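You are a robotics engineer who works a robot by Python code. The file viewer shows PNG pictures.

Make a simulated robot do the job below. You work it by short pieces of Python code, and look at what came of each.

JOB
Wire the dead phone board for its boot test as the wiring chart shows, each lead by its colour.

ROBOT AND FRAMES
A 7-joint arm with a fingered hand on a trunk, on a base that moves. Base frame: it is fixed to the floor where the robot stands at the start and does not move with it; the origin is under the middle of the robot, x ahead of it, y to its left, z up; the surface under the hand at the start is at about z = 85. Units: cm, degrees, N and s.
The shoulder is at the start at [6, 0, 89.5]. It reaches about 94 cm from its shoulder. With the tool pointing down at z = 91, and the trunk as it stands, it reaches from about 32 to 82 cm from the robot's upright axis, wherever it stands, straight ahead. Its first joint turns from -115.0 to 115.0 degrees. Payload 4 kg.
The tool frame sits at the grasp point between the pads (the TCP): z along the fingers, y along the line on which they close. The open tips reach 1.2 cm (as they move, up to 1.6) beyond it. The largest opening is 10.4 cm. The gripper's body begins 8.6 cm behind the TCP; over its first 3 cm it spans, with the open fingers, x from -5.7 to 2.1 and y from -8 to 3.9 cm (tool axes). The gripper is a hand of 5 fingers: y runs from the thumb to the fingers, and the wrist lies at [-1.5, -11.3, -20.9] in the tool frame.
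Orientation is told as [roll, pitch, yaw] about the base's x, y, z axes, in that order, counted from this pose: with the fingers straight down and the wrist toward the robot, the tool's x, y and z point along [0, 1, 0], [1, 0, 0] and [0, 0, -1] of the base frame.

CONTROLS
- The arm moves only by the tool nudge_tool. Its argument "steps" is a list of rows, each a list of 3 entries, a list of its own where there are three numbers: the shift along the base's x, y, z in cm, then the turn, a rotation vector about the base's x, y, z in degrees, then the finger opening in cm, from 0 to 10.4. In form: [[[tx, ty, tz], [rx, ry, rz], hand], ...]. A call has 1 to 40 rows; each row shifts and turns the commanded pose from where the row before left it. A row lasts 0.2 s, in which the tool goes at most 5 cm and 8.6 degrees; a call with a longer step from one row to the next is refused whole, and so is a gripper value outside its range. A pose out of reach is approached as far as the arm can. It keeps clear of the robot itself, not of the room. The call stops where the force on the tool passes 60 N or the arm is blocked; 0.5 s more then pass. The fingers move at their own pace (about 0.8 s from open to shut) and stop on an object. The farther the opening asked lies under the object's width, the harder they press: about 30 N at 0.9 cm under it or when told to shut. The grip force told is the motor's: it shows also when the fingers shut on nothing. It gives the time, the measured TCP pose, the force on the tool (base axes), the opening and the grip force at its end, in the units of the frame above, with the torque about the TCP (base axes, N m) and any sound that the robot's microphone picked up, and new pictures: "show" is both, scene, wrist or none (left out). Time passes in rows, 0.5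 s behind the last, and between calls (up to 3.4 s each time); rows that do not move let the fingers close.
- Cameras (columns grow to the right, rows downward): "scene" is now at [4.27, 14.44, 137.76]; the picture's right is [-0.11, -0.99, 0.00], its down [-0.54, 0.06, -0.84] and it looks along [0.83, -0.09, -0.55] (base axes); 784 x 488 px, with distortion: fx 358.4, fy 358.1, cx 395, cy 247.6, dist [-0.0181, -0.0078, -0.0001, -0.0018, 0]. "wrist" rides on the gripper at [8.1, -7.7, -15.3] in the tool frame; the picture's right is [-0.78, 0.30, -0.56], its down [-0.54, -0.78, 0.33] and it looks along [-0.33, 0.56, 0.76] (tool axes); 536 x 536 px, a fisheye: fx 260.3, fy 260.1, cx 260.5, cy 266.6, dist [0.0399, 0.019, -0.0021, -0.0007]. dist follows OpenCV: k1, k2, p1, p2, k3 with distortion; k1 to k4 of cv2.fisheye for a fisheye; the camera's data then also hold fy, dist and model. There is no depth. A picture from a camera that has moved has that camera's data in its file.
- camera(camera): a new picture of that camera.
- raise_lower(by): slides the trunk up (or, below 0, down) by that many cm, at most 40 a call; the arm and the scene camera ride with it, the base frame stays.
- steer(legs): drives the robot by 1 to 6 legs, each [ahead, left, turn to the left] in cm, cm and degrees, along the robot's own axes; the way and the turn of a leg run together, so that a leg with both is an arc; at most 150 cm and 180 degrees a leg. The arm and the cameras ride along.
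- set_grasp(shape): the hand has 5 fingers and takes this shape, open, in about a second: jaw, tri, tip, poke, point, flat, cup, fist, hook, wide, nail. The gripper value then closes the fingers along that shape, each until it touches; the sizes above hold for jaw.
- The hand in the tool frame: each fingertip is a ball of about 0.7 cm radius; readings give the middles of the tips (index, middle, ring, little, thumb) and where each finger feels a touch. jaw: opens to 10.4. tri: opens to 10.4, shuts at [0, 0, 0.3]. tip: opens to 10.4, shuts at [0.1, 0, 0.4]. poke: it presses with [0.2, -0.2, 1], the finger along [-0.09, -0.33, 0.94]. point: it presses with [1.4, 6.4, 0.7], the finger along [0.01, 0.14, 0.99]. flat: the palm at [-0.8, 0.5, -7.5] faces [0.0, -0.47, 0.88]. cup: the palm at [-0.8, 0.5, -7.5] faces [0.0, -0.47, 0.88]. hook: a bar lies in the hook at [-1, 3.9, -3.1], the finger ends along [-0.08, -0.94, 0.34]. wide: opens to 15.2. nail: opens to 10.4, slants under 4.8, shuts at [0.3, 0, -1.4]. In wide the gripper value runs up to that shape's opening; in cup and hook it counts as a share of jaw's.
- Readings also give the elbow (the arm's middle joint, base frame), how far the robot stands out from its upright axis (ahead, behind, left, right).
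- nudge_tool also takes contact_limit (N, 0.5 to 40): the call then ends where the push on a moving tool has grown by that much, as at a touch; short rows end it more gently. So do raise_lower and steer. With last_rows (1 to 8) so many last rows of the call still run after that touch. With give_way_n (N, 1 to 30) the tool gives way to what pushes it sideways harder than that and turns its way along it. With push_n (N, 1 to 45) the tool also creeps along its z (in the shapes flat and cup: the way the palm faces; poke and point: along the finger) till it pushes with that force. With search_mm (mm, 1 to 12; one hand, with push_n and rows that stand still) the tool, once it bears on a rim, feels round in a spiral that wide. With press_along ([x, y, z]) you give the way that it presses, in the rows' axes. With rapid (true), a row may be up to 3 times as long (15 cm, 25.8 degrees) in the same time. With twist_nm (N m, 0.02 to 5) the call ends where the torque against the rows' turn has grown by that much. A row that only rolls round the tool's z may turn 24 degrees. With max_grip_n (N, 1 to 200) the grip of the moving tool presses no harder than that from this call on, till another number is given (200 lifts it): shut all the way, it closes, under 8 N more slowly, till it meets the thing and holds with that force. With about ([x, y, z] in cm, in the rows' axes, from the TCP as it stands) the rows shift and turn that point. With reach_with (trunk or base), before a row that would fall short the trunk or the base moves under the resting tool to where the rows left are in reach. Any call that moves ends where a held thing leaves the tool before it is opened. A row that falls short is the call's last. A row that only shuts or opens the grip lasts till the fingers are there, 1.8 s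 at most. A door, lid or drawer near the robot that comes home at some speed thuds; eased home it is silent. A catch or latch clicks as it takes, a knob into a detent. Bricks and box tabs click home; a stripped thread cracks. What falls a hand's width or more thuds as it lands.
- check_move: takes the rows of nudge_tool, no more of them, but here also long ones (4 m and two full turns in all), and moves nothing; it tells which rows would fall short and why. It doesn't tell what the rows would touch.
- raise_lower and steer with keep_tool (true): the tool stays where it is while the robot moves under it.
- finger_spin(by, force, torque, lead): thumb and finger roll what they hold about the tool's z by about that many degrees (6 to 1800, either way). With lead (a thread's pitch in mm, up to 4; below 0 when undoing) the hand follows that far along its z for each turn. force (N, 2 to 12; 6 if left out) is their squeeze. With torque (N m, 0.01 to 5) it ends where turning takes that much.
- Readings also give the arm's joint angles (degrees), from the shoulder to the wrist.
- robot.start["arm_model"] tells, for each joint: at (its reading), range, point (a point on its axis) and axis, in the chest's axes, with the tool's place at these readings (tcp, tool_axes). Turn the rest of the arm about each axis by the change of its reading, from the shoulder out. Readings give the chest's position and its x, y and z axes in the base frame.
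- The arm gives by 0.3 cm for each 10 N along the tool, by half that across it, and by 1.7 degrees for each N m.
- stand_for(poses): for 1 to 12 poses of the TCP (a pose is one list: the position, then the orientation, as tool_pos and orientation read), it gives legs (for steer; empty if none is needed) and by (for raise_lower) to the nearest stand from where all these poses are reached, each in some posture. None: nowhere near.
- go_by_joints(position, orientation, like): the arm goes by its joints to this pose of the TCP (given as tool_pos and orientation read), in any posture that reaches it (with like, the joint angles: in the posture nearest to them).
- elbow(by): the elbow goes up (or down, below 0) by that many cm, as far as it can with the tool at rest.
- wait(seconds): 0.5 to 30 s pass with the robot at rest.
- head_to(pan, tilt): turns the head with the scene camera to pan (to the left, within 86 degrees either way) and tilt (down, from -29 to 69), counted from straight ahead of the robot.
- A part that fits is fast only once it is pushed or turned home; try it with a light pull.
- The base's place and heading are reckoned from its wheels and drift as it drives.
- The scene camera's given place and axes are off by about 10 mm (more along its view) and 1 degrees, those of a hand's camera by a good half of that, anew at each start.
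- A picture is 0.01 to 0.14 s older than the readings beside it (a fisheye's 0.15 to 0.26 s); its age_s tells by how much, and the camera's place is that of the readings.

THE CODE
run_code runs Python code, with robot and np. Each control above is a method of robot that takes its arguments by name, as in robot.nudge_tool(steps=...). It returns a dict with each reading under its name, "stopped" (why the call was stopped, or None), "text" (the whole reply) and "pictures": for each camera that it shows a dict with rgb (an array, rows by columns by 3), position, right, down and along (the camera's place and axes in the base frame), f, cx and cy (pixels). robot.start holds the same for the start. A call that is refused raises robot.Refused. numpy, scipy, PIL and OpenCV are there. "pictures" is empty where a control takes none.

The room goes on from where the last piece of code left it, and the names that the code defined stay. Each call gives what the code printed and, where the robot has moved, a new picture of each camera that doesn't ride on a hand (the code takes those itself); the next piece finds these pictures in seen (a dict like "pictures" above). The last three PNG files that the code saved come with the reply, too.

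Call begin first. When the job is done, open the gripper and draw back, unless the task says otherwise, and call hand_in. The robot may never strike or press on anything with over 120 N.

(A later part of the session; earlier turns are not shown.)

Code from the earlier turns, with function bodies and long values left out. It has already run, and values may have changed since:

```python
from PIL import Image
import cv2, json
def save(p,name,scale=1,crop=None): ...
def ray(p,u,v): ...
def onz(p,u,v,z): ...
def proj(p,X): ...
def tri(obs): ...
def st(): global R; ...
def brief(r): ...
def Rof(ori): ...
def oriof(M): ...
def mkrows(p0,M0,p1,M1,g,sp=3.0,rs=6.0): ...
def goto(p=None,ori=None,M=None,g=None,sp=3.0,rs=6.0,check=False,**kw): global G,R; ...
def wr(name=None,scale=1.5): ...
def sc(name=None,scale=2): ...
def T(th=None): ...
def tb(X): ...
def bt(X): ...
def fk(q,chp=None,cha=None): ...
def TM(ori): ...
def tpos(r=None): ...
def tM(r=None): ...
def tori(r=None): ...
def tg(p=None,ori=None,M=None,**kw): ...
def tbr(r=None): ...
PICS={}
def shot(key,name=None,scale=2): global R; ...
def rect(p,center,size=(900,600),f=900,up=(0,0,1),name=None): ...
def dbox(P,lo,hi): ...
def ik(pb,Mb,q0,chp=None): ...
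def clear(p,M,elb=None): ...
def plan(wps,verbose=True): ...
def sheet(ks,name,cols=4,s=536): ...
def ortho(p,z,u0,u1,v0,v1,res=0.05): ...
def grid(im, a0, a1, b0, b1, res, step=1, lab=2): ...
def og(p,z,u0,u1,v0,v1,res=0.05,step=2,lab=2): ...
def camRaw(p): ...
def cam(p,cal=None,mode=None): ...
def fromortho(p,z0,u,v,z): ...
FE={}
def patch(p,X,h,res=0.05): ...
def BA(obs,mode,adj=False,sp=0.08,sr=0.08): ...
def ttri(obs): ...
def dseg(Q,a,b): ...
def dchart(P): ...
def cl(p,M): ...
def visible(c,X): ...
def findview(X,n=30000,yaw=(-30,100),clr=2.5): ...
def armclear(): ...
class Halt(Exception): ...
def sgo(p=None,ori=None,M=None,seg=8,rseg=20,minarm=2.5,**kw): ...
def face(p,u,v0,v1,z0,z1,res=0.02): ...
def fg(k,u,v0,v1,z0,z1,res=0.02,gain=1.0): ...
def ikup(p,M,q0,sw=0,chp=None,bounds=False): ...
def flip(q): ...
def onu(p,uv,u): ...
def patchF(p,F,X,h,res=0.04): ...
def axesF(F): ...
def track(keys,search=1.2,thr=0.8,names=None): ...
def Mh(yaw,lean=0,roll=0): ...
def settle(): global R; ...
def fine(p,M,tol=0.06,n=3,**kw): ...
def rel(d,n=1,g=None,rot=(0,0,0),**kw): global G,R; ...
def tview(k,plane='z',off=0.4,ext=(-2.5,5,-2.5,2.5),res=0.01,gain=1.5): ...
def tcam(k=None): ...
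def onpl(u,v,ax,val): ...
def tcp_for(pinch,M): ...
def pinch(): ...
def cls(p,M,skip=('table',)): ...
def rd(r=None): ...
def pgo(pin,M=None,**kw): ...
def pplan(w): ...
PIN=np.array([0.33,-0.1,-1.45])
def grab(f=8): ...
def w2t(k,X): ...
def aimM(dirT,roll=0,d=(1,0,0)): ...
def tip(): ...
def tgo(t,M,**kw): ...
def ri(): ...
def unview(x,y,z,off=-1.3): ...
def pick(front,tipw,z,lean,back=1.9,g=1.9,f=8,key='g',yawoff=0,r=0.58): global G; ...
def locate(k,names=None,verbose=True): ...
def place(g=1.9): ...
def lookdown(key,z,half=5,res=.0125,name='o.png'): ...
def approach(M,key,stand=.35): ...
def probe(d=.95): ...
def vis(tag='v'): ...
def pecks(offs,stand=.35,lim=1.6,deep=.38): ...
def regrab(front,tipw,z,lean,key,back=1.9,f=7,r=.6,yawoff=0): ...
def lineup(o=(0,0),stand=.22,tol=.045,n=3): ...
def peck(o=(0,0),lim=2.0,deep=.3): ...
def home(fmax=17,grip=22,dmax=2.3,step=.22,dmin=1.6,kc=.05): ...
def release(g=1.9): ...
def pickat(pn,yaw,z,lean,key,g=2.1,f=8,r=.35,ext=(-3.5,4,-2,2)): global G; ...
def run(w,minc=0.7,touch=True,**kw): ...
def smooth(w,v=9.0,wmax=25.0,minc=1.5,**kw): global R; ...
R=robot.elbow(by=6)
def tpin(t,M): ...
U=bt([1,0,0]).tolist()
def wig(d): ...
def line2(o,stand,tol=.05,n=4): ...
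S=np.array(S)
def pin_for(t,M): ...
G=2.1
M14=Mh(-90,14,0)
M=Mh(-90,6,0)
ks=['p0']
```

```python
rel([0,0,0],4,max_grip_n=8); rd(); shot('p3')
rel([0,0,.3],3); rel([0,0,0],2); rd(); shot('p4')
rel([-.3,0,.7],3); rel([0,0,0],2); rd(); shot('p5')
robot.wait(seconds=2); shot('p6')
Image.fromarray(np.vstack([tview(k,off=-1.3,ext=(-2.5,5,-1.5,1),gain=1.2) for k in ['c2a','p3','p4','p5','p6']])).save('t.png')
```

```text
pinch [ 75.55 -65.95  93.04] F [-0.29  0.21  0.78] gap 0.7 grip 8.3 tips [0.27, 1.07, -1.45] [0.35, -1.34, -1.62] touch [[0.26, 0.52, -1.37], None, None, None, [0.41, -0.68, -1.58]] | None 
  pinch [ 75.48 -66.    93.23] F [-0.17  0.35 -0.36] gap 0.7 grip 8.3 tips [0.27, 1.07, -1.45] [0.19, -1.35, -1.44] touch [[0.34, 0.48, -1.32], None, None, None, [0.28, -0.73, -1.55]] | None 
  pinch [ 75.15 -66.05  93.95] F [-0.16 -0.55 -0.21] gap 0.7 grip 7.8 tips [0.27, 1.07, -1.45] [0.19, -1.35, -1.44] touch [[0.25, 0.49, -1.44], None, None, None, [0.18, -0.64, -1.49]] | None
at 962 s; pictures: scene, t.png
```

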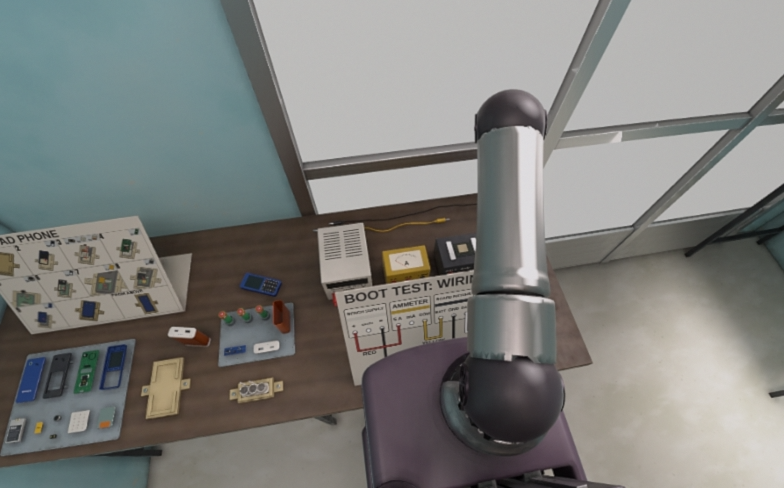

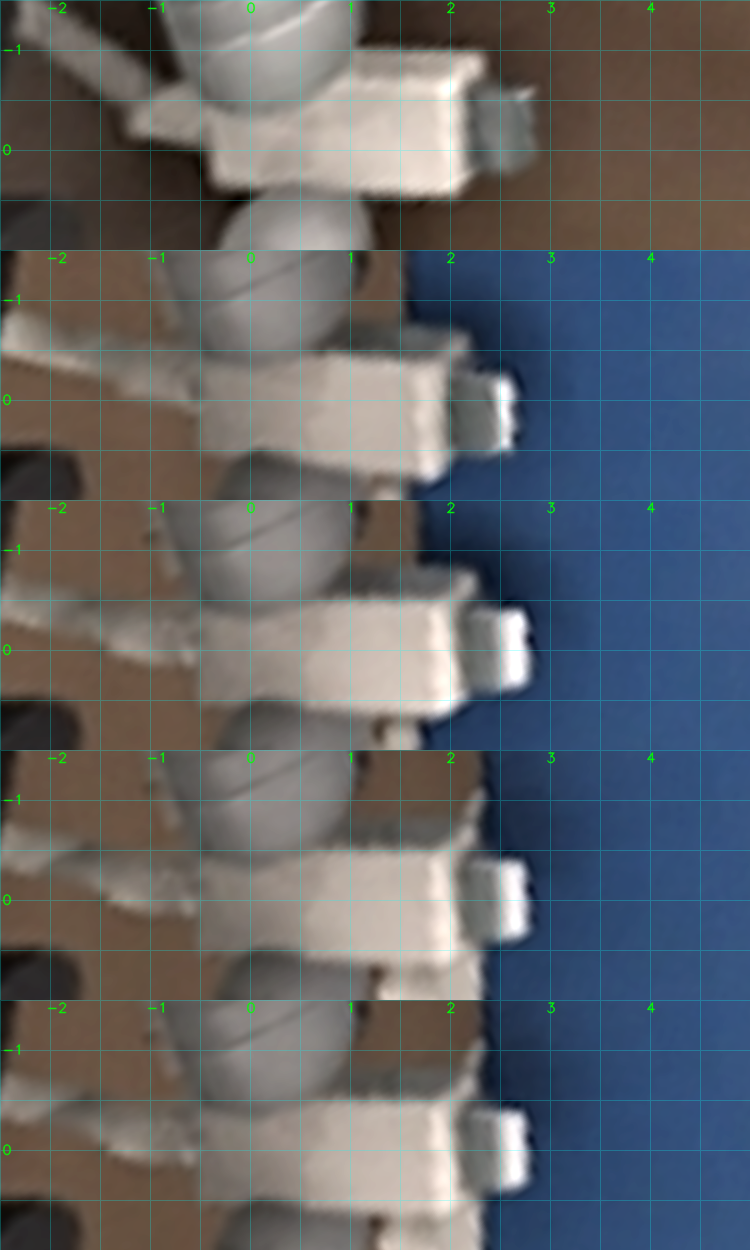

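```python
tipT=unview(2.78,0.0,-1.55); dirT=np.array([.994,-.01,-.108]); dirT/=np.linalg.norm(dirT); M=aimM(dirT,0); print(tipT,oriof(M))
pf=pin_for(S+[-.7,0,.05],M)
run([([pf[0],-65,93.8],M),([pf[0],-61,90.5],M),([pf[0],-57.5,89.3],M),(pf,M)],minc=1.0,minarm=1.5,sp=.8,rs=4); settle()
e,k=vis(); print('vis',e,'read',tip()-S)
Image.fromarray(np.vstack([tview(k_,off=-1.3,ext=(-2.5,5,-1.5,1),gain=1.4) for k_ in ['p6',k]])).save('t.png')
def pk(lim=1.5):
    rel([1.0,0,0],20,contact_limit=lim); st=bool(R['stopped']); rel([0,0,0],3); F=tb(R['mean force']); e,k=vis()
    print('peck vis',e,'read',tip()-S,'F',F,'stop',st,k,R.get('touch')[0] if R.get('touch') else None); return e,k
rel([.2,-e[1],.03-e[2]],2); settle(); e,k=vis(); print('vis',e,'read',tip()-S)
e,k=pk()
```

```text
[ 2.89 -0.14 -1.55] [ -6.2   -0.03 -90.57]
[ 72.64 -65.1   92.39] [ -6.  -0. -91.] clear (2.0, 'fl') ikerr 0.0 q [ 12.  75. -14.  99.  94. -24. -23.]
[ 72.64 -61.1   89.09] [ -6.  -0. -91.] clear (2.1, 'fl') ikerr 0.0 q [  7.  80. -12.  97.  95. -26. -17.]
[ 72.64 -57.6   87.89] [ -6.  -0. -91.] clear (1.7, 'fix') ikerr 0.0 q [  4.  81.  -9.  97.  96. -29. -14.]
[ 72.64 -56.02  87.48] [ -6.  -0. -91.] clear (1.5, 'fix') ikerr 0.0 q [  3.  82.  -8.  97.  97. -30. -14.]
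   at [ 73.14 -64.94  93.8 ] q [12.1, 74.9, -13.5, 98.5, 94.6, -24.0, -23.3] arm (4.6, 'chart') gap 0.68
   at [ 73.04 -60.91  90.5 ] q [7.2, 79.7, -12.0, 97.3, 95.1, -25.6, -17.4] arm (3.1, 'chart') gap 0.67
   at [ 73.09 -57.65  89.34] q [3.6, 81.3, -9.9, 97.3, 96.0, -28.2, -13.7] arm (2.9, 'chart') gap 0.67
   at [ 73.18 -55.67  88.87] q [2.8, 81.6, -8.0, 97.2, 97.6, -29.6, -14.3] arm (3.1, 'chart') gap 0.68
vis [-0.58  0.16  0.05] read [-0.66  0.24  0.02]
vis [-0.34 -0.09 -0.03] read [-0.38 -0.05 -0.13]
peck vis [ 0.08 -0.13  0.05] read [ 0.02 -0.22  0.13] F [-0.83 -0.19 -0.37] stop True v28 [0.38, 0.51, -1.43]
at 977 s; pictures: scene, t.png
```

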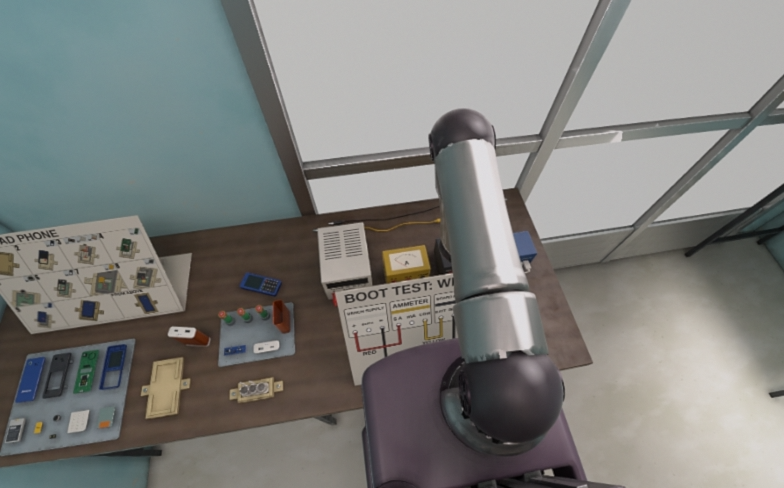

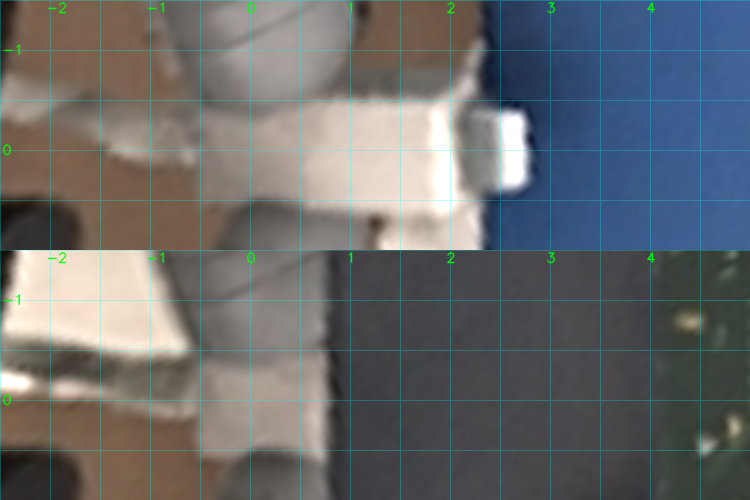

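```python
LOG=[]
def est():
    e,k=vis(); return .65*e+.35*(tip()-S),k
def pecks(targets,lim=1.5,deep=.28):
    e,k=est()
    for o in targets:
        rel([-.4-max(e[0],0),o[0]-e[1],o[1]-e[2]],3); rel([0,0,0],1)
        rel([1.1,0,0],22,contact_limit=lim); st=bool(R['stopped']); rel([0,0,0],3); F=tb(R['mean force']); e,k=est()
        print(o,'->',e,'F',F,'stop',st,k,'gap',R['finger_gap']); LOG.append((o,e,F))
        if e[0]>deep: return True
    return False
ok=pecks([(0,.05),(0,.2),(0,-.1),(0,.35),(0,-.25)]); print(ok)
Image.fromarray(np.vstack([tview(k_,off=-1.3,ext=(-2.5,5,-1.5,1),gain=1.4) for k_ in ['p6',list(PICS)[-1]]])).save('t.png')
```

```text
(0, 0.05) -> [ 0.04 -0.05 -0.03] F [-0.    0.25  0.44] stop True v30 gap 0.59
(0, 0.2) -> [ 0.14 -0.1   0.18] F [-2.45  0.7   0.15] stop True v31 gap 0.65
(0, -0.1) -> [-0.    0.04 -0.04] F [-0.46 -0.34 -0.31] stop True v32 gap 0.68
(0, 0.35) -> [ 0.01 -0.01  0.29] F [-0.99 -0.37 -0.39] stop True v33 gap 0.69
(0, -0.25) -> [ 0.07  0.05 -0.25] F [-1.19 -0.11  0.16] stop True v34 gap 0.68
False
at 1005 s; pictures: scene, t.png
```

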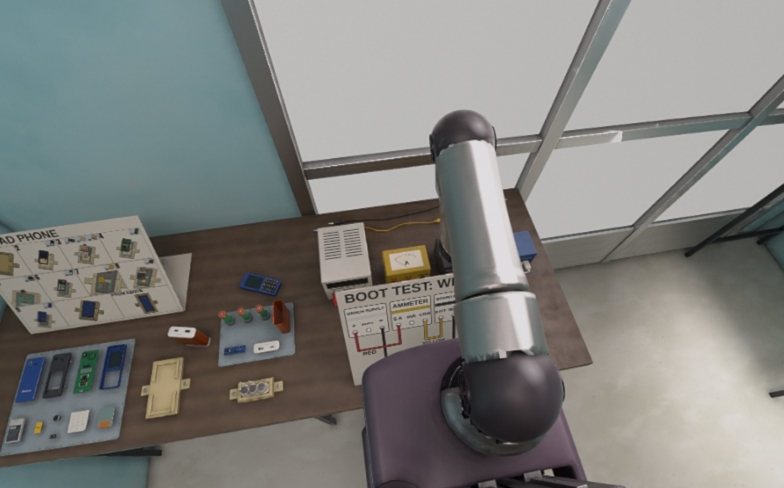

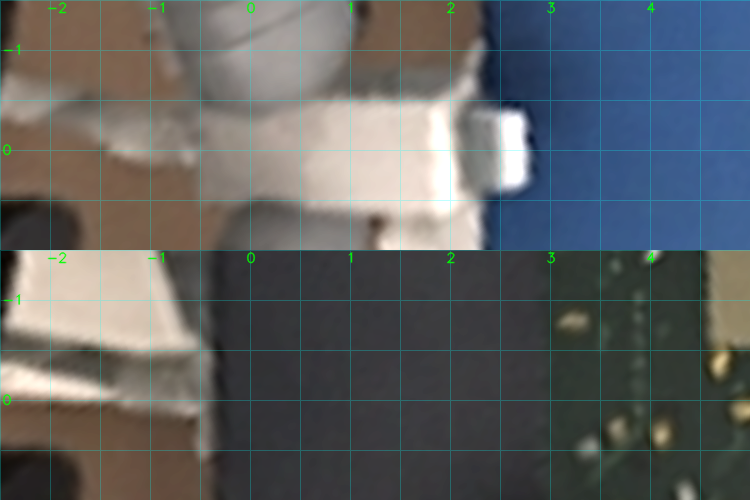

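```python
cands=[]
for k,p in PICS.items():
    try:
        c=cam(p); pos=tb(c['position']); uv=proj(c,bt(S)[None])[0]
        d=S-pos
        if pos[0]<74.5 and 20<uv[0]<516 and 20<uv[1]<516 and np.hypot(uv[0]-260,uv[1]-266)<270: cands.append((round(np.linalg.norm(d),1),round(d[0]/np.linalg.norm(d),2),k,pos.round(1)))
    except Exception as ex: pass
cands.sort(key=lambda c:c[0]/max(c[1],.05)); print(cands[:10])
ims=[]
for c in cands[:4]:
    a=fg(c[2],76.39,-57.9,-49.9,87.15,90.15,0.008,1.6); b=fg(c[2],76.39,-72.2,-68.2,87.15,90.15,0.008,1.6)
    ims.append(np.hstack([a,b]))
Image.fromarray(np.vstack(ims)).save('f.png')
```

```text
[]
Traceback (most recent call last):
  File "code124", line 13, in <module>
    Image.fromarray(np.vstack(ims)).save('f.png')
                    ~~~~~~~~~^^^^^
ValueError: need at least one array to concatenate
at 1005 s; pictures: none, as the robot has not moved
```

```python
for k,p in PICS.items():
    try:
        c=cam(p); pos=tb(c['position'])
        if pos[0]<76: print(k,pos.round(1),proj(c,bt(S)[None])[0].round(0))
    except Exception as ex: print(k,'ERR',repr(ex)[:80])
print(FE if len(str(FE))<2500 else list(FE))
```

```text
a1 [ 64.  -51.3 133.6] 177.0
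b2 [ 76.  -17.3 125.5] 314.0
b3 [ 75.4 -30.  123.6] 246.0
b4 [ 74.5 -43.9 121.3] 185.0
b5 [ 75.7 -53.6 119.6] 121.0
b11 [ 75.8 -28.  130.7] 185.0
c13 [ 60.9  -5.6 118.1] 174.0
c14 [ 57.2  -7.4 112.4] 141.0
d1 [ 71.7 -47.2 106.7] 50.0
d2 [ 71.7 -53.7 106.1] 25.0
d3 [ 71.2 -61.6 106.5] 5.0
d4 [ 68.7 -71.5 104. ] -83.0
d5 [ 65.3 -71.1 100.6] -51.0
d6 [ 61.7 -76.2 105.8] 67.0
d7 [ 57.6 -73.6 105.9] 135.0
f0 [ 74.1 -21.8 117.1] 338.0
f2 [ 73.  -15.4 117.4] 358.0
x2 [ 69.  -59.5 143.7] -22.0
x3 [ 68.9 -61.7 138.6] -10.0
x4 [ 73.  -54.6 131. ] 64.0
c1 [ 68.9 -78.6 102.8] 275.0
c2a [ 68.5 -79.3  98.8] 319.0
c2b [ 68.5 -79.3 100.5] 302.0
c4 [ 75.7 -63.4 113.9] 25.0
['A', 'd1', 'd2', 'd3', 'd4', 'chip', 'v1', 'v2', 'v3', 'redL', 'redR', 'cb', 'yelR', 'plus', 'earth', 'minus', 'disp1', 'disp2', '5A', 'mA', 'COM', 'BATT', 'GND', 'DATA', 'tBATT', 'tGND', 'tDATA', 'PC', 'PHONE', 'tPC', 'tPHONE', 'flBR', 'cl1', 'cl2', 'v4', 'v5', 'v6', 'v7', 'v8', 'v9']
at 1005 s; pictures: none, as the robot has not moved
```

```python
ims=[]
for k in ['d5','d6','d7','c1','c2a']:
    a=fg(k,76.39,-57.9,-49.9,87.4,89.9,0.008,1.8); b=fg(k,76.39,-72.2,-68.2,87.4,89.9,0.008,1.6)
    ims.append(np.hstack([a,b]))
Image.fromarray(np.vstack(ims)).save('f.png')
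```

```text
at 1005 s; pictures: f.png
```

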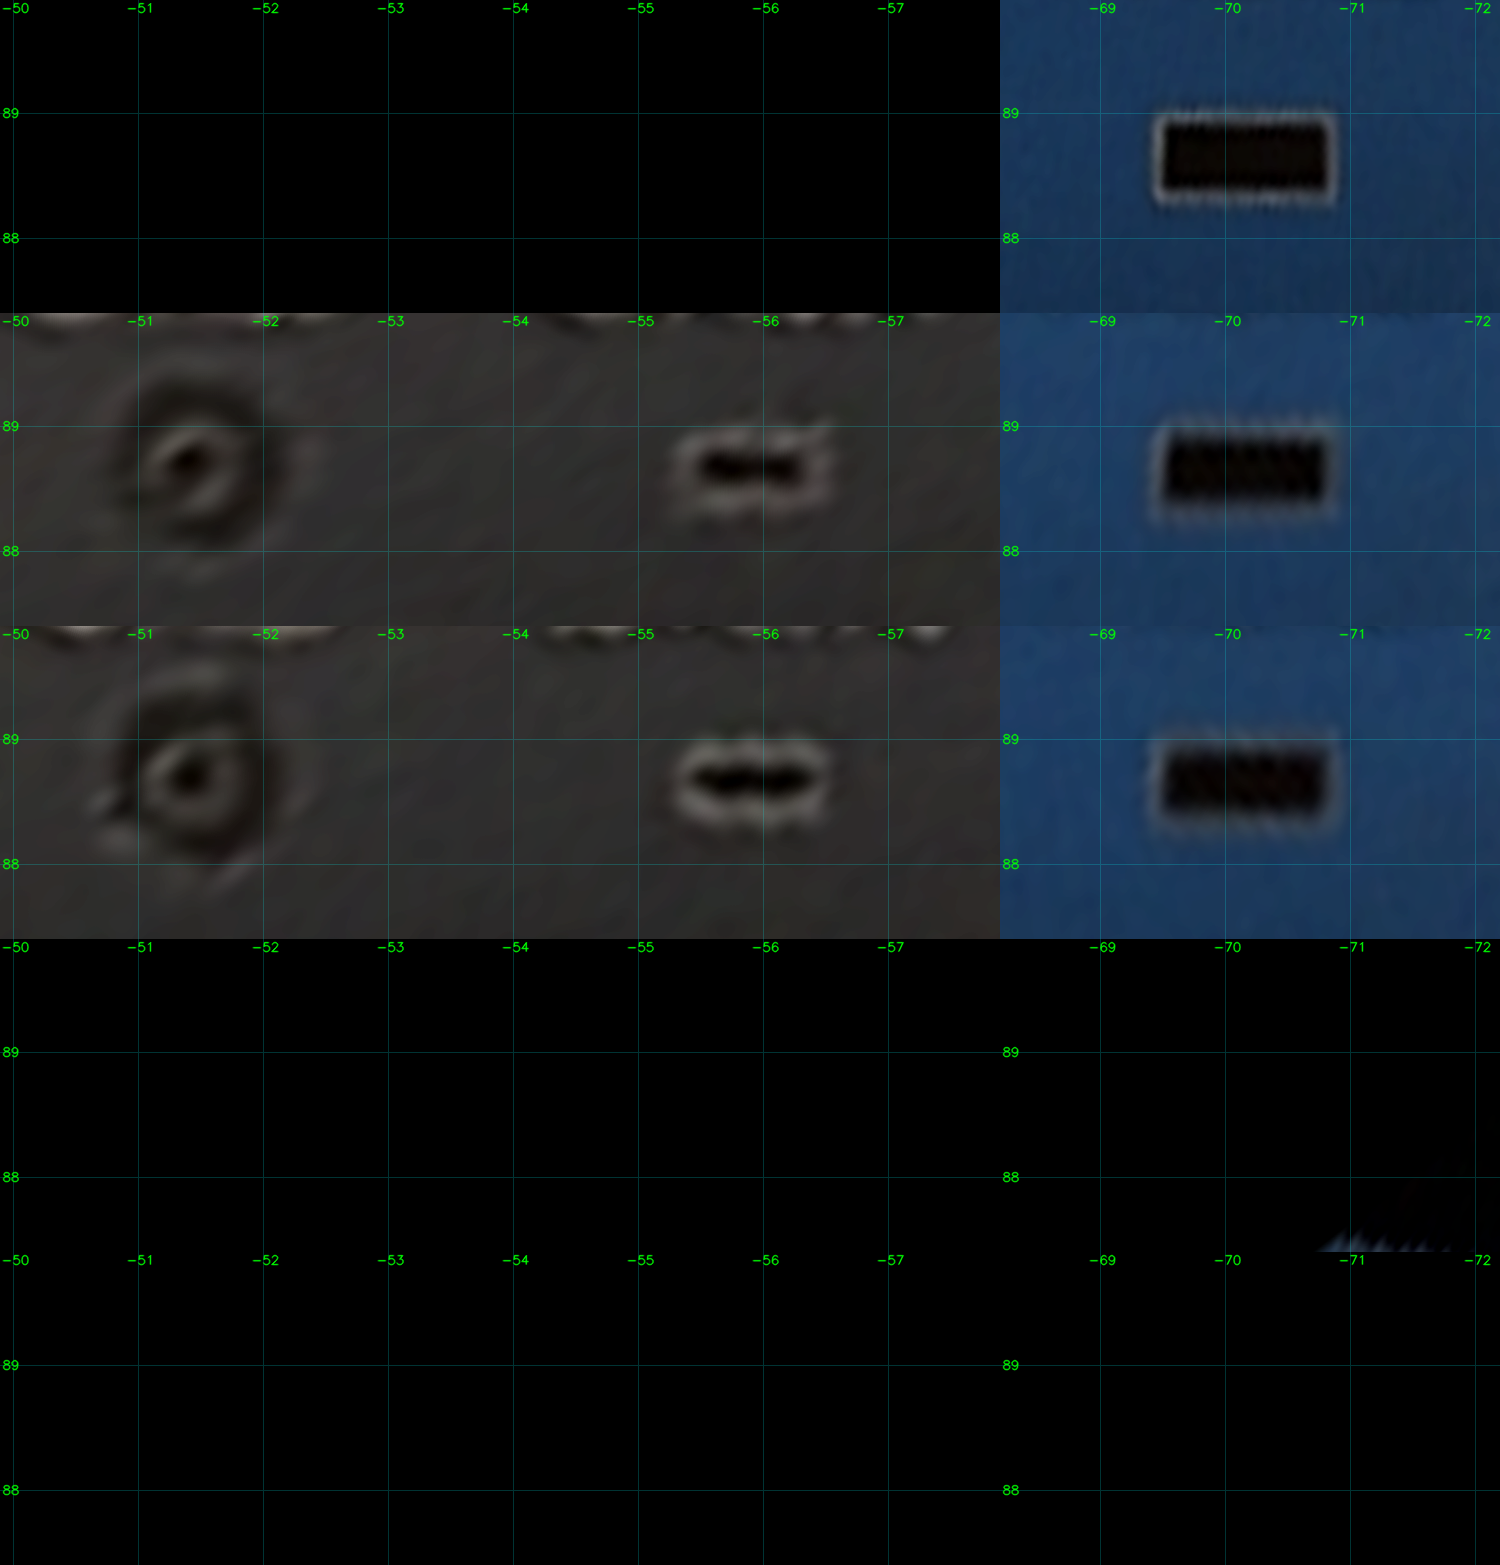

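```python
ok=pecks([(0.03,.12),(0.12,.3),(0.12,.17),(-.11,-.1),(0.2,.43),(0.13,.03),(0.05,.45)],lim=2,deep=.25); print(ok)
Image.fromarray(np.vstack([tview(k_,off=-1.3,ext=(-2.5,5,-1.5,1),gain=1.4) for k_ in ['p6',list(PICS)[-1]]])).save('t.png')
```

```text
(0.03, 0.12) -> [ 0.08 -0.16  0.1 ] F [-1.32 -0.11  0.1 ] stop True v36 gap 0.7
(0.12, 0.3) -> [0.02 0.15 0.45] F [-1.93 -0.59 -0.19] stop True v37 gap 0.69
(0.12, 0.17) -> [ 0.16 -0.07  0.17] F [-0.61  0.    0.22] stop True v38 gap 0.68
(-0.11, -0.1) -> [ 0.1  -0.02 -0.13] F [-0.6  -0.08 -0.14] stop True v39 gap 0.58
(0.2, 0.43) -> [0.01 0.11 0.31] F [-1.59  0.47 -0.12] stop True v40 gap 0.6
(0.13, 0.03) -> [0.02 0.08 0.15] F [-0.75  0.2  -0.18] stop True v41 gap 0.54
(0.05, 0.45) -> [0.08 0.06 0.42] F [-1.04 -0.11 -0.22] stop True v42 gap 0.66
False
at 1045 s; pictures: scene, t.png
```

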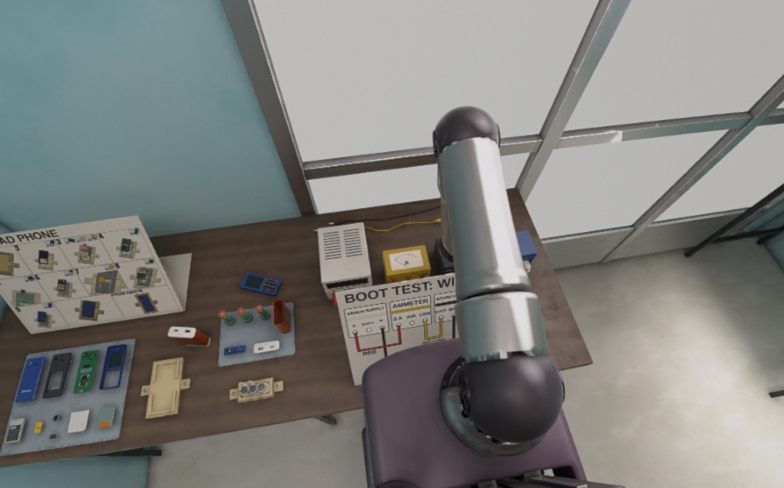

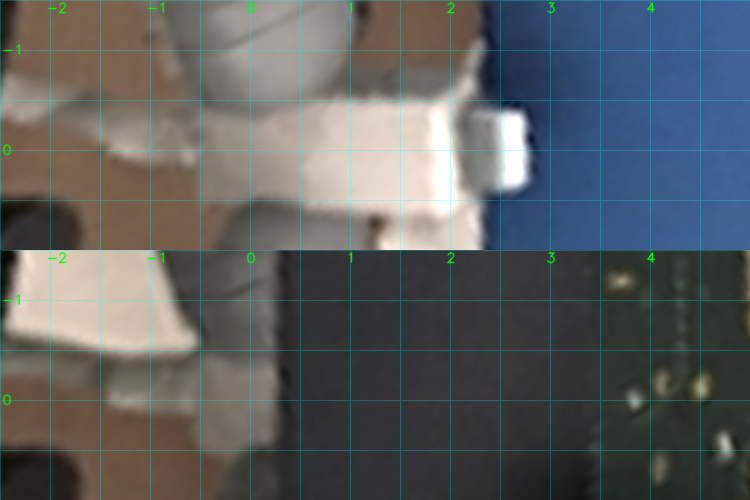

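```python
def goto_o(o,stand=.3,tol=.05):
    for i in range(4):
        e,k=est(); d=np.array([-stand-e[0],o[0]-e[1],o[1]-e[2]])
        if np.hypot(d[1],d[2])<tol and e[0]<-.1: break
        rel(d*(1 if i==0 else .8),2)
    print('  at',e)
goto_o((-.07,.14))
rel([1.1,0,0],22,contact_limit=4.5); rel([0,0,0],3); F=tb(R['mean force']); e,k=est(); print(e,F,R['finger_gap'],R.get('touch'))
Image.fromarray(np.vstack([tview(k_,off=-1.3,ext=(-2.5,5,-1.5,1),gain=1.4) for k_ in ['p6',list(PICS)[-2],k]])).save('t.png')
```

```text
at [-0.37 -0.12  0.09]
[ 0.22 -0.15  0.09] [-3.82 -0.01  0.29] 0.62 [[0.28, 0.48, -1.39], None, None, None, [0.23, -0.75, -1.49]]
at 1055 s; pictures: scene, t.png
```

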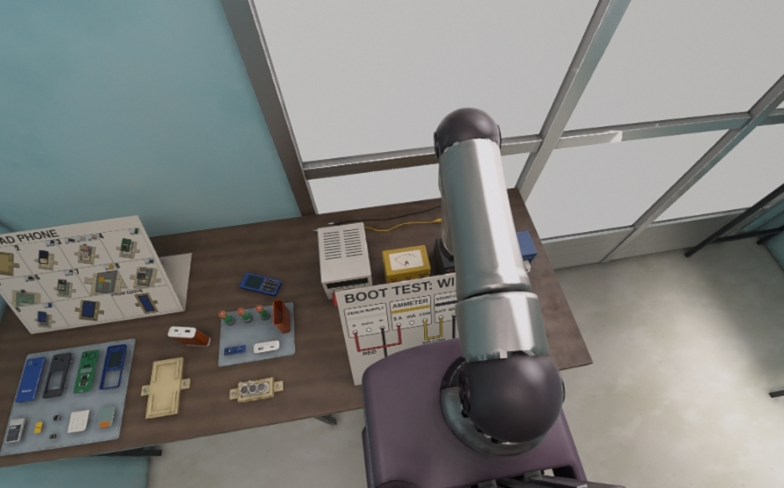

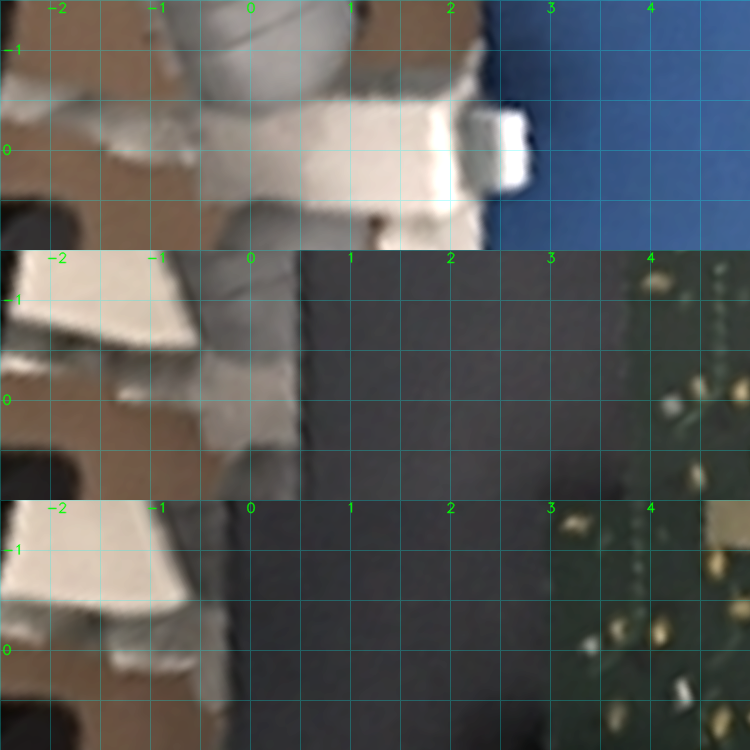

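```python
def wig(d):
    rel(d,3); rel([0,0,0],3); F=tb(R['mean force']); print(d,'tip-S',tip()-S,'F',F,'gap',R['finger_gap'],R.get('touch') and R['touch'][0]); return F
for d in ([0,.15,0],[0,0,.15],[0,.12,0],[0,0,.12],[0,-.27,0],[0,0,-.27]):
    F=wig(d)
e,k=est(); print(e)
Image.fromarray(np.vstack([tview(k_,off=-1.3,ext=(-2.5,5,-1.5,1),gain=1.4) for k_ in ['p6',list(PICS)[-2],k]])).save('t.png')
```

```text
[0, 0.15, 0] tip-S [ 0.1  -0.07  0.05] F [-3.2  -0.23  0.27] gap 0.62 [0.31, 0.54, -1.45]
[0, 0, 0.15] tip-S [ 0.16 -0.07  0.22] F [-1.83 -0.25  0.19] gap 0.61 [0.34, 0.51, -1.46]
[0, 0.12, 0] tip-S [0.16 0.15 0.13] F [-2.84 -0.88  0.  ] gap 0.61 [0.35, 0.51, -1.34]
[0, 0, 0.12] tip-S [0.15 0.17 0.33] F [-4.6  -0.66  0.34] gap 0.61 [0.29, 0.54, -1.36]
[0, -0.27, 0] tip-S [ 0.27 -0.02  0.27] F [-3.79  0.62  0.45] gap 0.6 [0.25, 0.48, -1.28]
[0, 0, -0.27] tip-S [ 0.11 -0.02  0.13] F [-1.99  0.94  0.46] gap 0.6 [0.24, 0.59, -1.3]
[ 0.19 -0.08  0.14]
at 1065 s; pictures: scene, t.png
```

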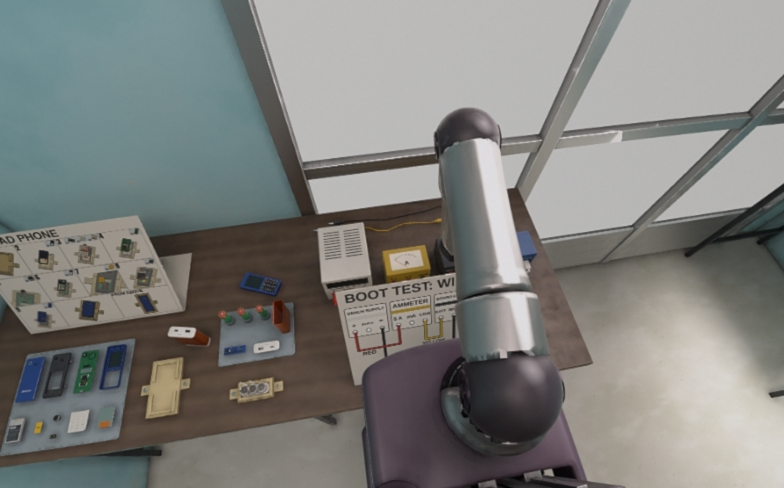

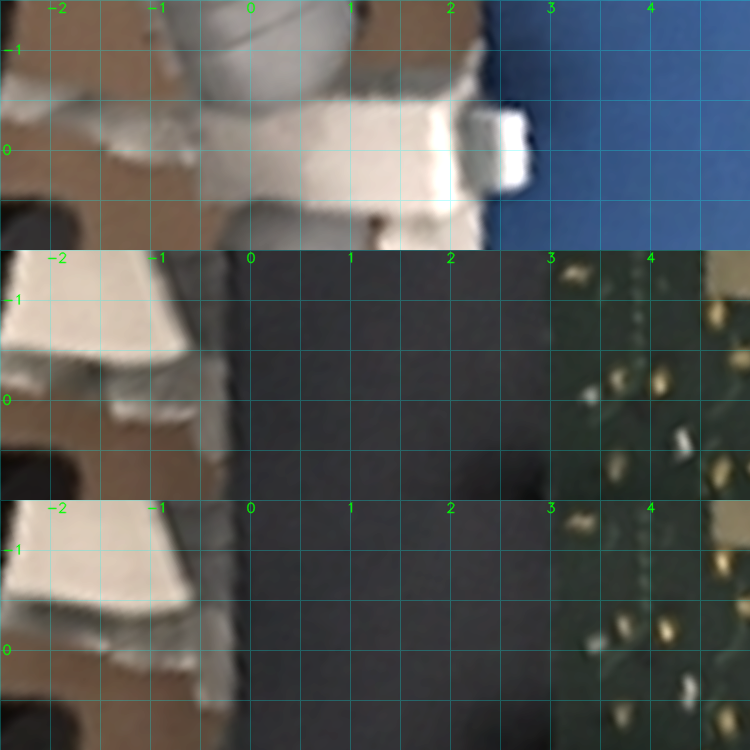

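```python
rel([-.7,0,0],3); rel([0,0,0],2); ri()
print([ (j['range']) for j in robot.start['arm_model']['joints']] if 'joints' in robot.start['arm_model'] else robot.start['arm_model'])
q0=np.array(R['joint angles'])
for yaw in (90,):
  for lean in (0,-8,-15,-22):
    for roll in (0,10,-10):
        M_=Mh(yaw,lean,roll); pt=tcp_for([73.9,-55.9,88.9],M_)
        best=None
        for qs in ([20,80,10,80,170,-60,60],[20,80,0,80,150,-70,100],[30,80,-20,80,-170,-60,0],[20,80,0,80,0,60,-120],[20,80,0,80,0,60,120],[30,80,10,80,200,-50,0]):
            q,e=ik(bt(pt),T()@M_,np.array(qs,float))
            if e<.1:
                c=clear(pt,M_,tb(fk(q)[2][3])); k=min((k for k in c if k!='table'),key=c.get)
                print(yaw,lean,roll,q.round(0),{k:round(v,1) for k,v in c.items() if v<3 and k!='table'},tb(fk(q)[2][3]).round(0)); break
        else: print(yaw,lean,roll,'none')
```

```text
tip-S [-0.44 -0.13 -0.01] F [ 0.13  0.01 -0.2 ] gap 0.62 grip 8.4 touch [[0.35, 0.49, -1.39], None, None, None, [0.27, -0.74, -1.48]] | None []
{'at': [-59.82, 38.05, -27.98, 29.73, -6.71, 86.64, 40.19], 'range': [[-112.0, 112.0], [-18.0, 155.0], [-147.0, 147.0], [2.0, 152.0], [-164.0, 164.0], [-115.0, 115.0], [-172.0, 172.0]], 'point': [[5.91, -0.17, -9.98], [5.9, -0.19, 0.02], [9.14, 5.39, 8.3], [16.71, 18.4, 27.63], [23.92, 25.6, 32.29], [39.22, 40.9, 42.19], [43.45, 40.92, 36.61]], 'axis': [[0.0011, 0.0021, -1.0], [-0.8644, 0.5027, 0.0001], [0.309, 0.5311, 0.789], [-0.5773, 0.764, -0.2882], [0.6431, 0.6429, 0.416], [-0.5146, 0.7651, -0.3871], [0.6038, 0.0028, -0.7971]], 'slides': [False, False, False, False, False, False, False], 'tcp': [50.62, 42.48, 21.3], 'tool_axes': [[-0.0002, 1.0, 0.0034], [1.0, 0.0002, 0.0025], [0.0025, 0.0034, -1.0]]}
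90 0 0 [ 61.  92.  33.  74. 164. -48.  51.] {'fix': -2.0, 'fl': 2.5} [ 55. -68. 137.]
90 0 10 [ 64.  98.  39.  66. 164. -60.  48.] {'fix': -2.0, 'fl': 1.9} [ 53. -69. 133.]
90 0 -10 [ 55.  86.  27.  81. 164. -36.  57.] {'fix': -2.3, 'chart': 1.5} [ 59. -66. 140.]
90 -8 0 [ 56.  93.  32.  68. 164. -55.  58.] {'fix': -2.6, 'fl': 2.1} [ 58. -67. 136.]
90 -8 10 [ 59.  99.  37.  59. 164. -67.  53.] {'fix': -2.6, 'fl': 1.5} [ 56. -68. 132.]
90 -8 -10 [ 50.  87.  26.  75. 164. -44.  63.] {'fix': -3.0, 'fl': 3.0, 'chart': 2.0} [ 61. -65. 140.]
90 -15 0 [ 52.  95.  30.  62. 164. -62.  63.] {'fix': -3.3, 'fl': 1.8} [ 60. -65. 135.]
90 -15 10 [ 55. 101.  36.  53. 164. -74.  58.] {'fix': -3.2, 'fl': 1.2} [ 58. -66. 131.]
90 -15 -10 [ 47.  89.  25.  70. 164. -52.  68.] {'fix': -3.6, 'fl': 2.7} [ 62. -64. 139.]
90 -22 0 [ 49.  97.  30.  55. 164. -70.  67.] {'fix': -3.8, 'fl': 1.6} [ 61. -64. 134.]
90 -22 10 [ 51. 104.  35.  46. 164. -82.  62.] {'fix': -3.6, 'fl': 1.0} [ 60. -64. 130.]
90 -22 -10 [ 44.  92.  24.  63. 164. -60.  73.] {'fix': -3.8, 'fl': 2.5} [ 63. -62. 137.]
at 1066 s; pictures: scene
```

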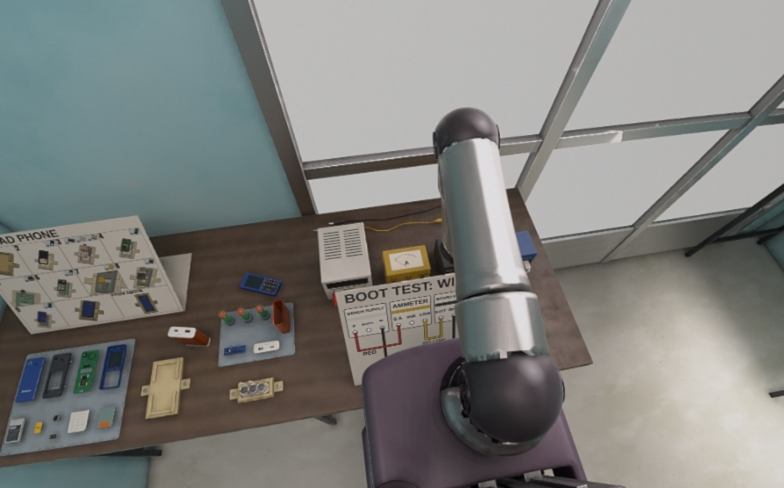

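```python
rel([-.2,-6,.5],8,contact_limit=2); settle(); shot('q1'); ri()
Image.fromarray(np.vstack([tview(k_,off=-1.3,ext=(-2.5,5,-1.5,1),gain=g_) for k_,g_ in [('p6',1.2),('q1',1.5),('p0',1.2),('c2a',1.2)]])).save('t.png')
```

```text
tip-S [-0.81 -6.19  0.51] F [-0.    0.09  0.51] gap 0.63 grip 7.9 touch [[0.26, 0.5, -1.39], None, None, None, [0.33, -0.64, -1.51]] | None []
at 1070 s; pictures: scene, t.png
```

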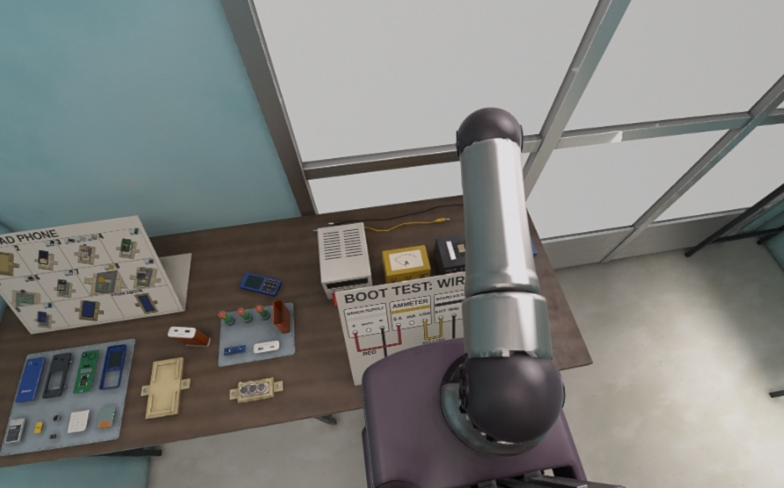

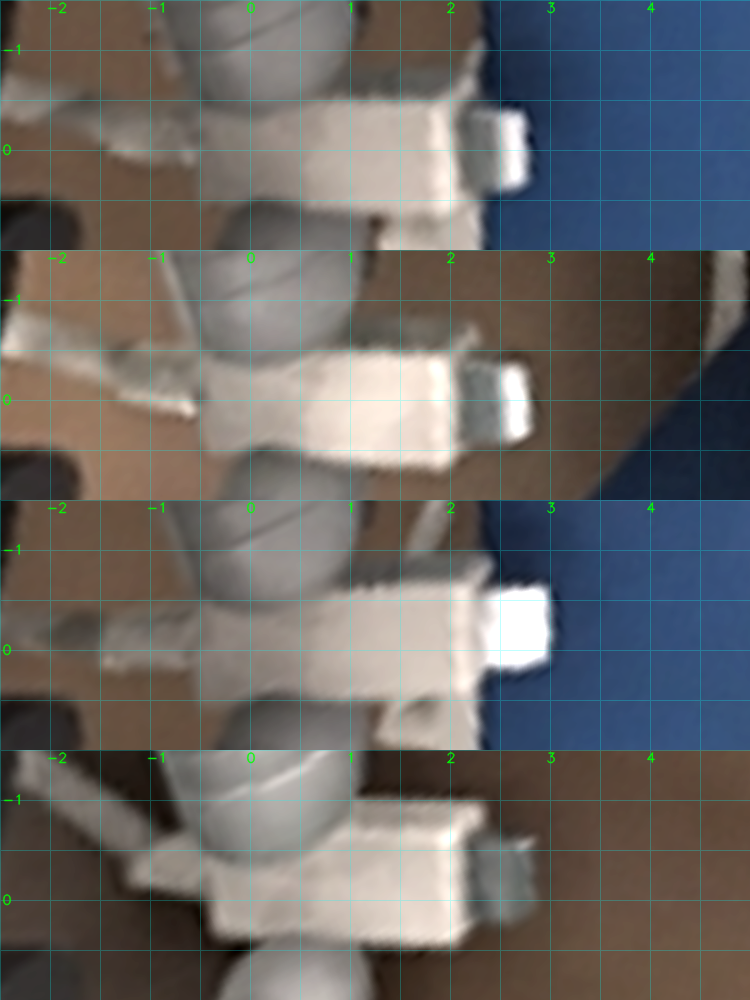

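```python
def side(k,v,u0,u1,z0,z1,res=.012,gain=2):
    p=cam(PICS[k]); zs=np.arange(z1,z0,-res); us=np.arange(u1,u0,-res); Uu,Z=np.meshgrid(us,zs)
    P=np.stack([Uu,np.full_like(Z,v),Z],-1).reshape(-1,3); uv=proj(p,bt(P)).reshape(len(zs),len(us),2).astype(np.float32)
    im=np.clip(cv2.remap(p['rgb'],uv[...,0],uv[...,1],cv2.INTER_CUBIC).astype(float)*gain,0,255).astype(np.uint8)
    return grid(im,z0,z1,u0,u1,res,1,1)
locate('q1'); locate('c3')
a=side('q1',-62.9,75,86,84,94,.016); b=side('c3',-62.9,75,86,84,94,.016)
Image.fromarray(np.hstack([a,b])).save('f.png')
Image.fromarray(np.hstack([fg(k,76.39,-73.5,-62,84,94,0.016,1.6) for k in ('d6','d7')])).save('f2.png')
```

```text
loc q1 4 adj [ 0.03 -0.13 -0.01] [ 0.01 -0.09 -0.03] res 0.15
  loc c3 4 adj [ 0.04 -0.17 -0.12] [-0.01  0.   -0.03] res 0.13
at 1070 s; pictures: f.png, f2.png
```

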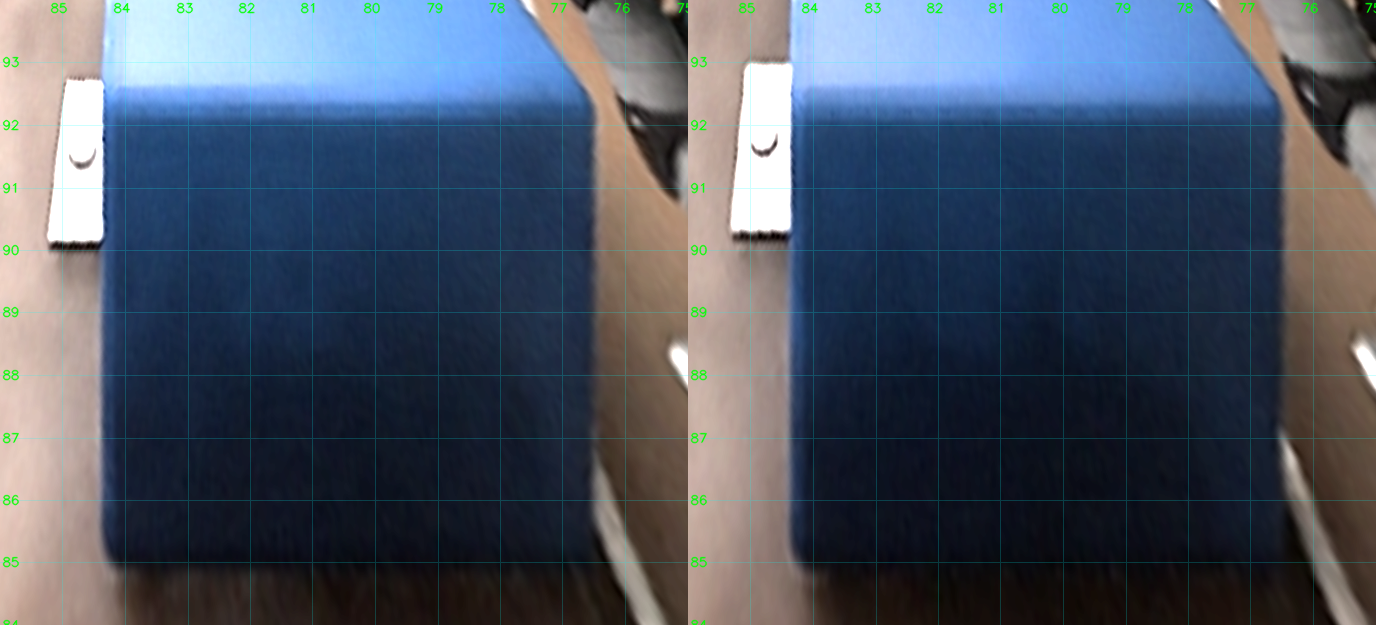

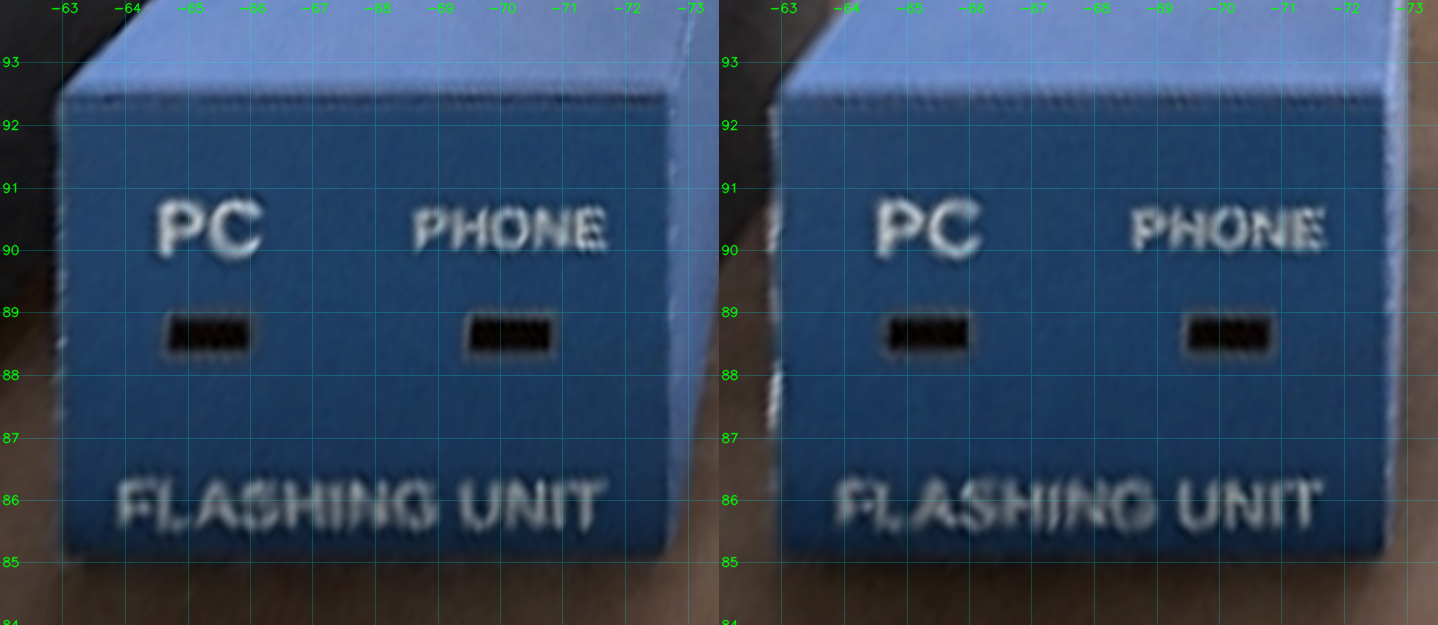

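```python
tipT=unview(2.8,0.02,-1.25); print(tipT)
e=tip()-S; rel([-.55-e[0],-e[1]-1,.2-e[2]],7,contact_limit=2); rel([0,1,0],3,contact_limit=2); settle()
goto_o((0,0))
LOG=[]
ok=pecks([(0,0),(.08,.1),(.1,-.05),(0,-.12),(.18,.05),(.15,.22)],lim=2,deep=.33); print(ok)
```

```text
[ 2.78  0.05 -1.25]
  at [-0.24 -0.   -0.03]
(0, 0) -> [ 0.02 -0.05  0.03] F [-0.84 -0.33 -0.21] stop True v54 gap 0.62
(0.08, 0.1) -> [-0.05  0.04  0.08] F [-1.37 -0.48  0.16] stop True v55 gap 0.65
(0.1, -0.05) -> [-0.08  0.09 -0.04] F [-1.41 -0.33 -0.38] stop True v56 gap 0.66
(0, -0.12) -> [-0.02  0.01 -0.16] F [-1.51 -0.53  0.  ] stop True v57 gap 0.66
(0.18, 0.05) -> [-0.05  0.12  0.04] F [-0.95 -0.13 -0.04] stop True v58 gap 0.66
(0.15, 0.22) -> [-0.05  0.16  0.2 ] F [-1.64 -0.58 -0.28] stop True v59 gap 0.65
False
at 1112 s; pictures: scene
```

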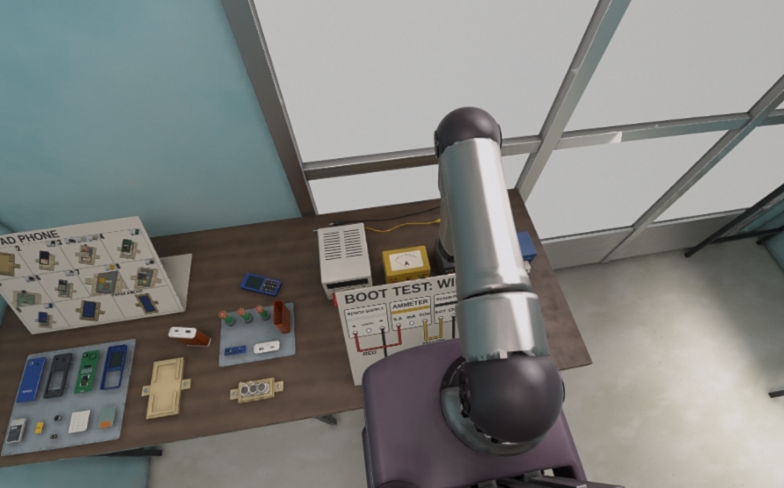

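```python
def sweep(d,n=8,f=2.0):
    global R
    rows=[[(bt(d)/n).tolist(),[0,0,0],G]]*n+[[[0,0,0],[0,0,0],G]]*3
    R=robot.nudge_tool(steps=rows,push_n=f,press_along=U); e=tip()-S; F=tb(R['mean force'])
    print('  ',e,'F',F,'gap',R['finger_gap'],R.get('touch') and R['touch'][0],R['stopped']); return e,F
e,F=sweep([0,.25,.05],4)
sg=-1
for i in range(6):
    e,F=sweep([0,sg*1.0,-.08],10); sg=-sg
    if e[0]>.2 or R['stopped']: break
shot('q2'); Image.fromarray(np.vstack([tview(k_,off=-1.3,ext=(-2.5,5,-1.5,1),gain=1.4) for k_ in ['q1','q2']])).save('t.png')
```

```text
[-0.11  0.44  0.18] F [-2.27 -0.41 -0.14] gap 0.62 [0.34, 0.5, -1.41] None
   [-0.17 -0.7   0.1 ] F [-2.14  0.19  0.11] gap 0.65 [0.31, 0.47, -1.41] None
   [-0.08  0.27  0.12] F [-2.11 -0.63 -0.23] gap 0.6 [0.4, 0.49, -1.42] None
   [ 0.05 -0.61 -0.05] F [-0.78  1.51  0.3 ] gap 0.64 [0.28, 0.56, -1.4] None
   [ 0.1   0.31 -0.28] F [-2.16 -1.67  0.4 ] gap 0.62 [0.43, 0.58, -1.4] None
   [-0.04 -0.59 -0.33] F [-1.32  1.08 -0.13] gap 0.68 [0.41, 0.55, -1.37] None
   [ 0.11  0.27 -0.48] F [-1.8  -1.96  0.02] gap 0.67 [0.39, 0.48, -1.39] None
at 1132 s; pictures: scene, t.png
```

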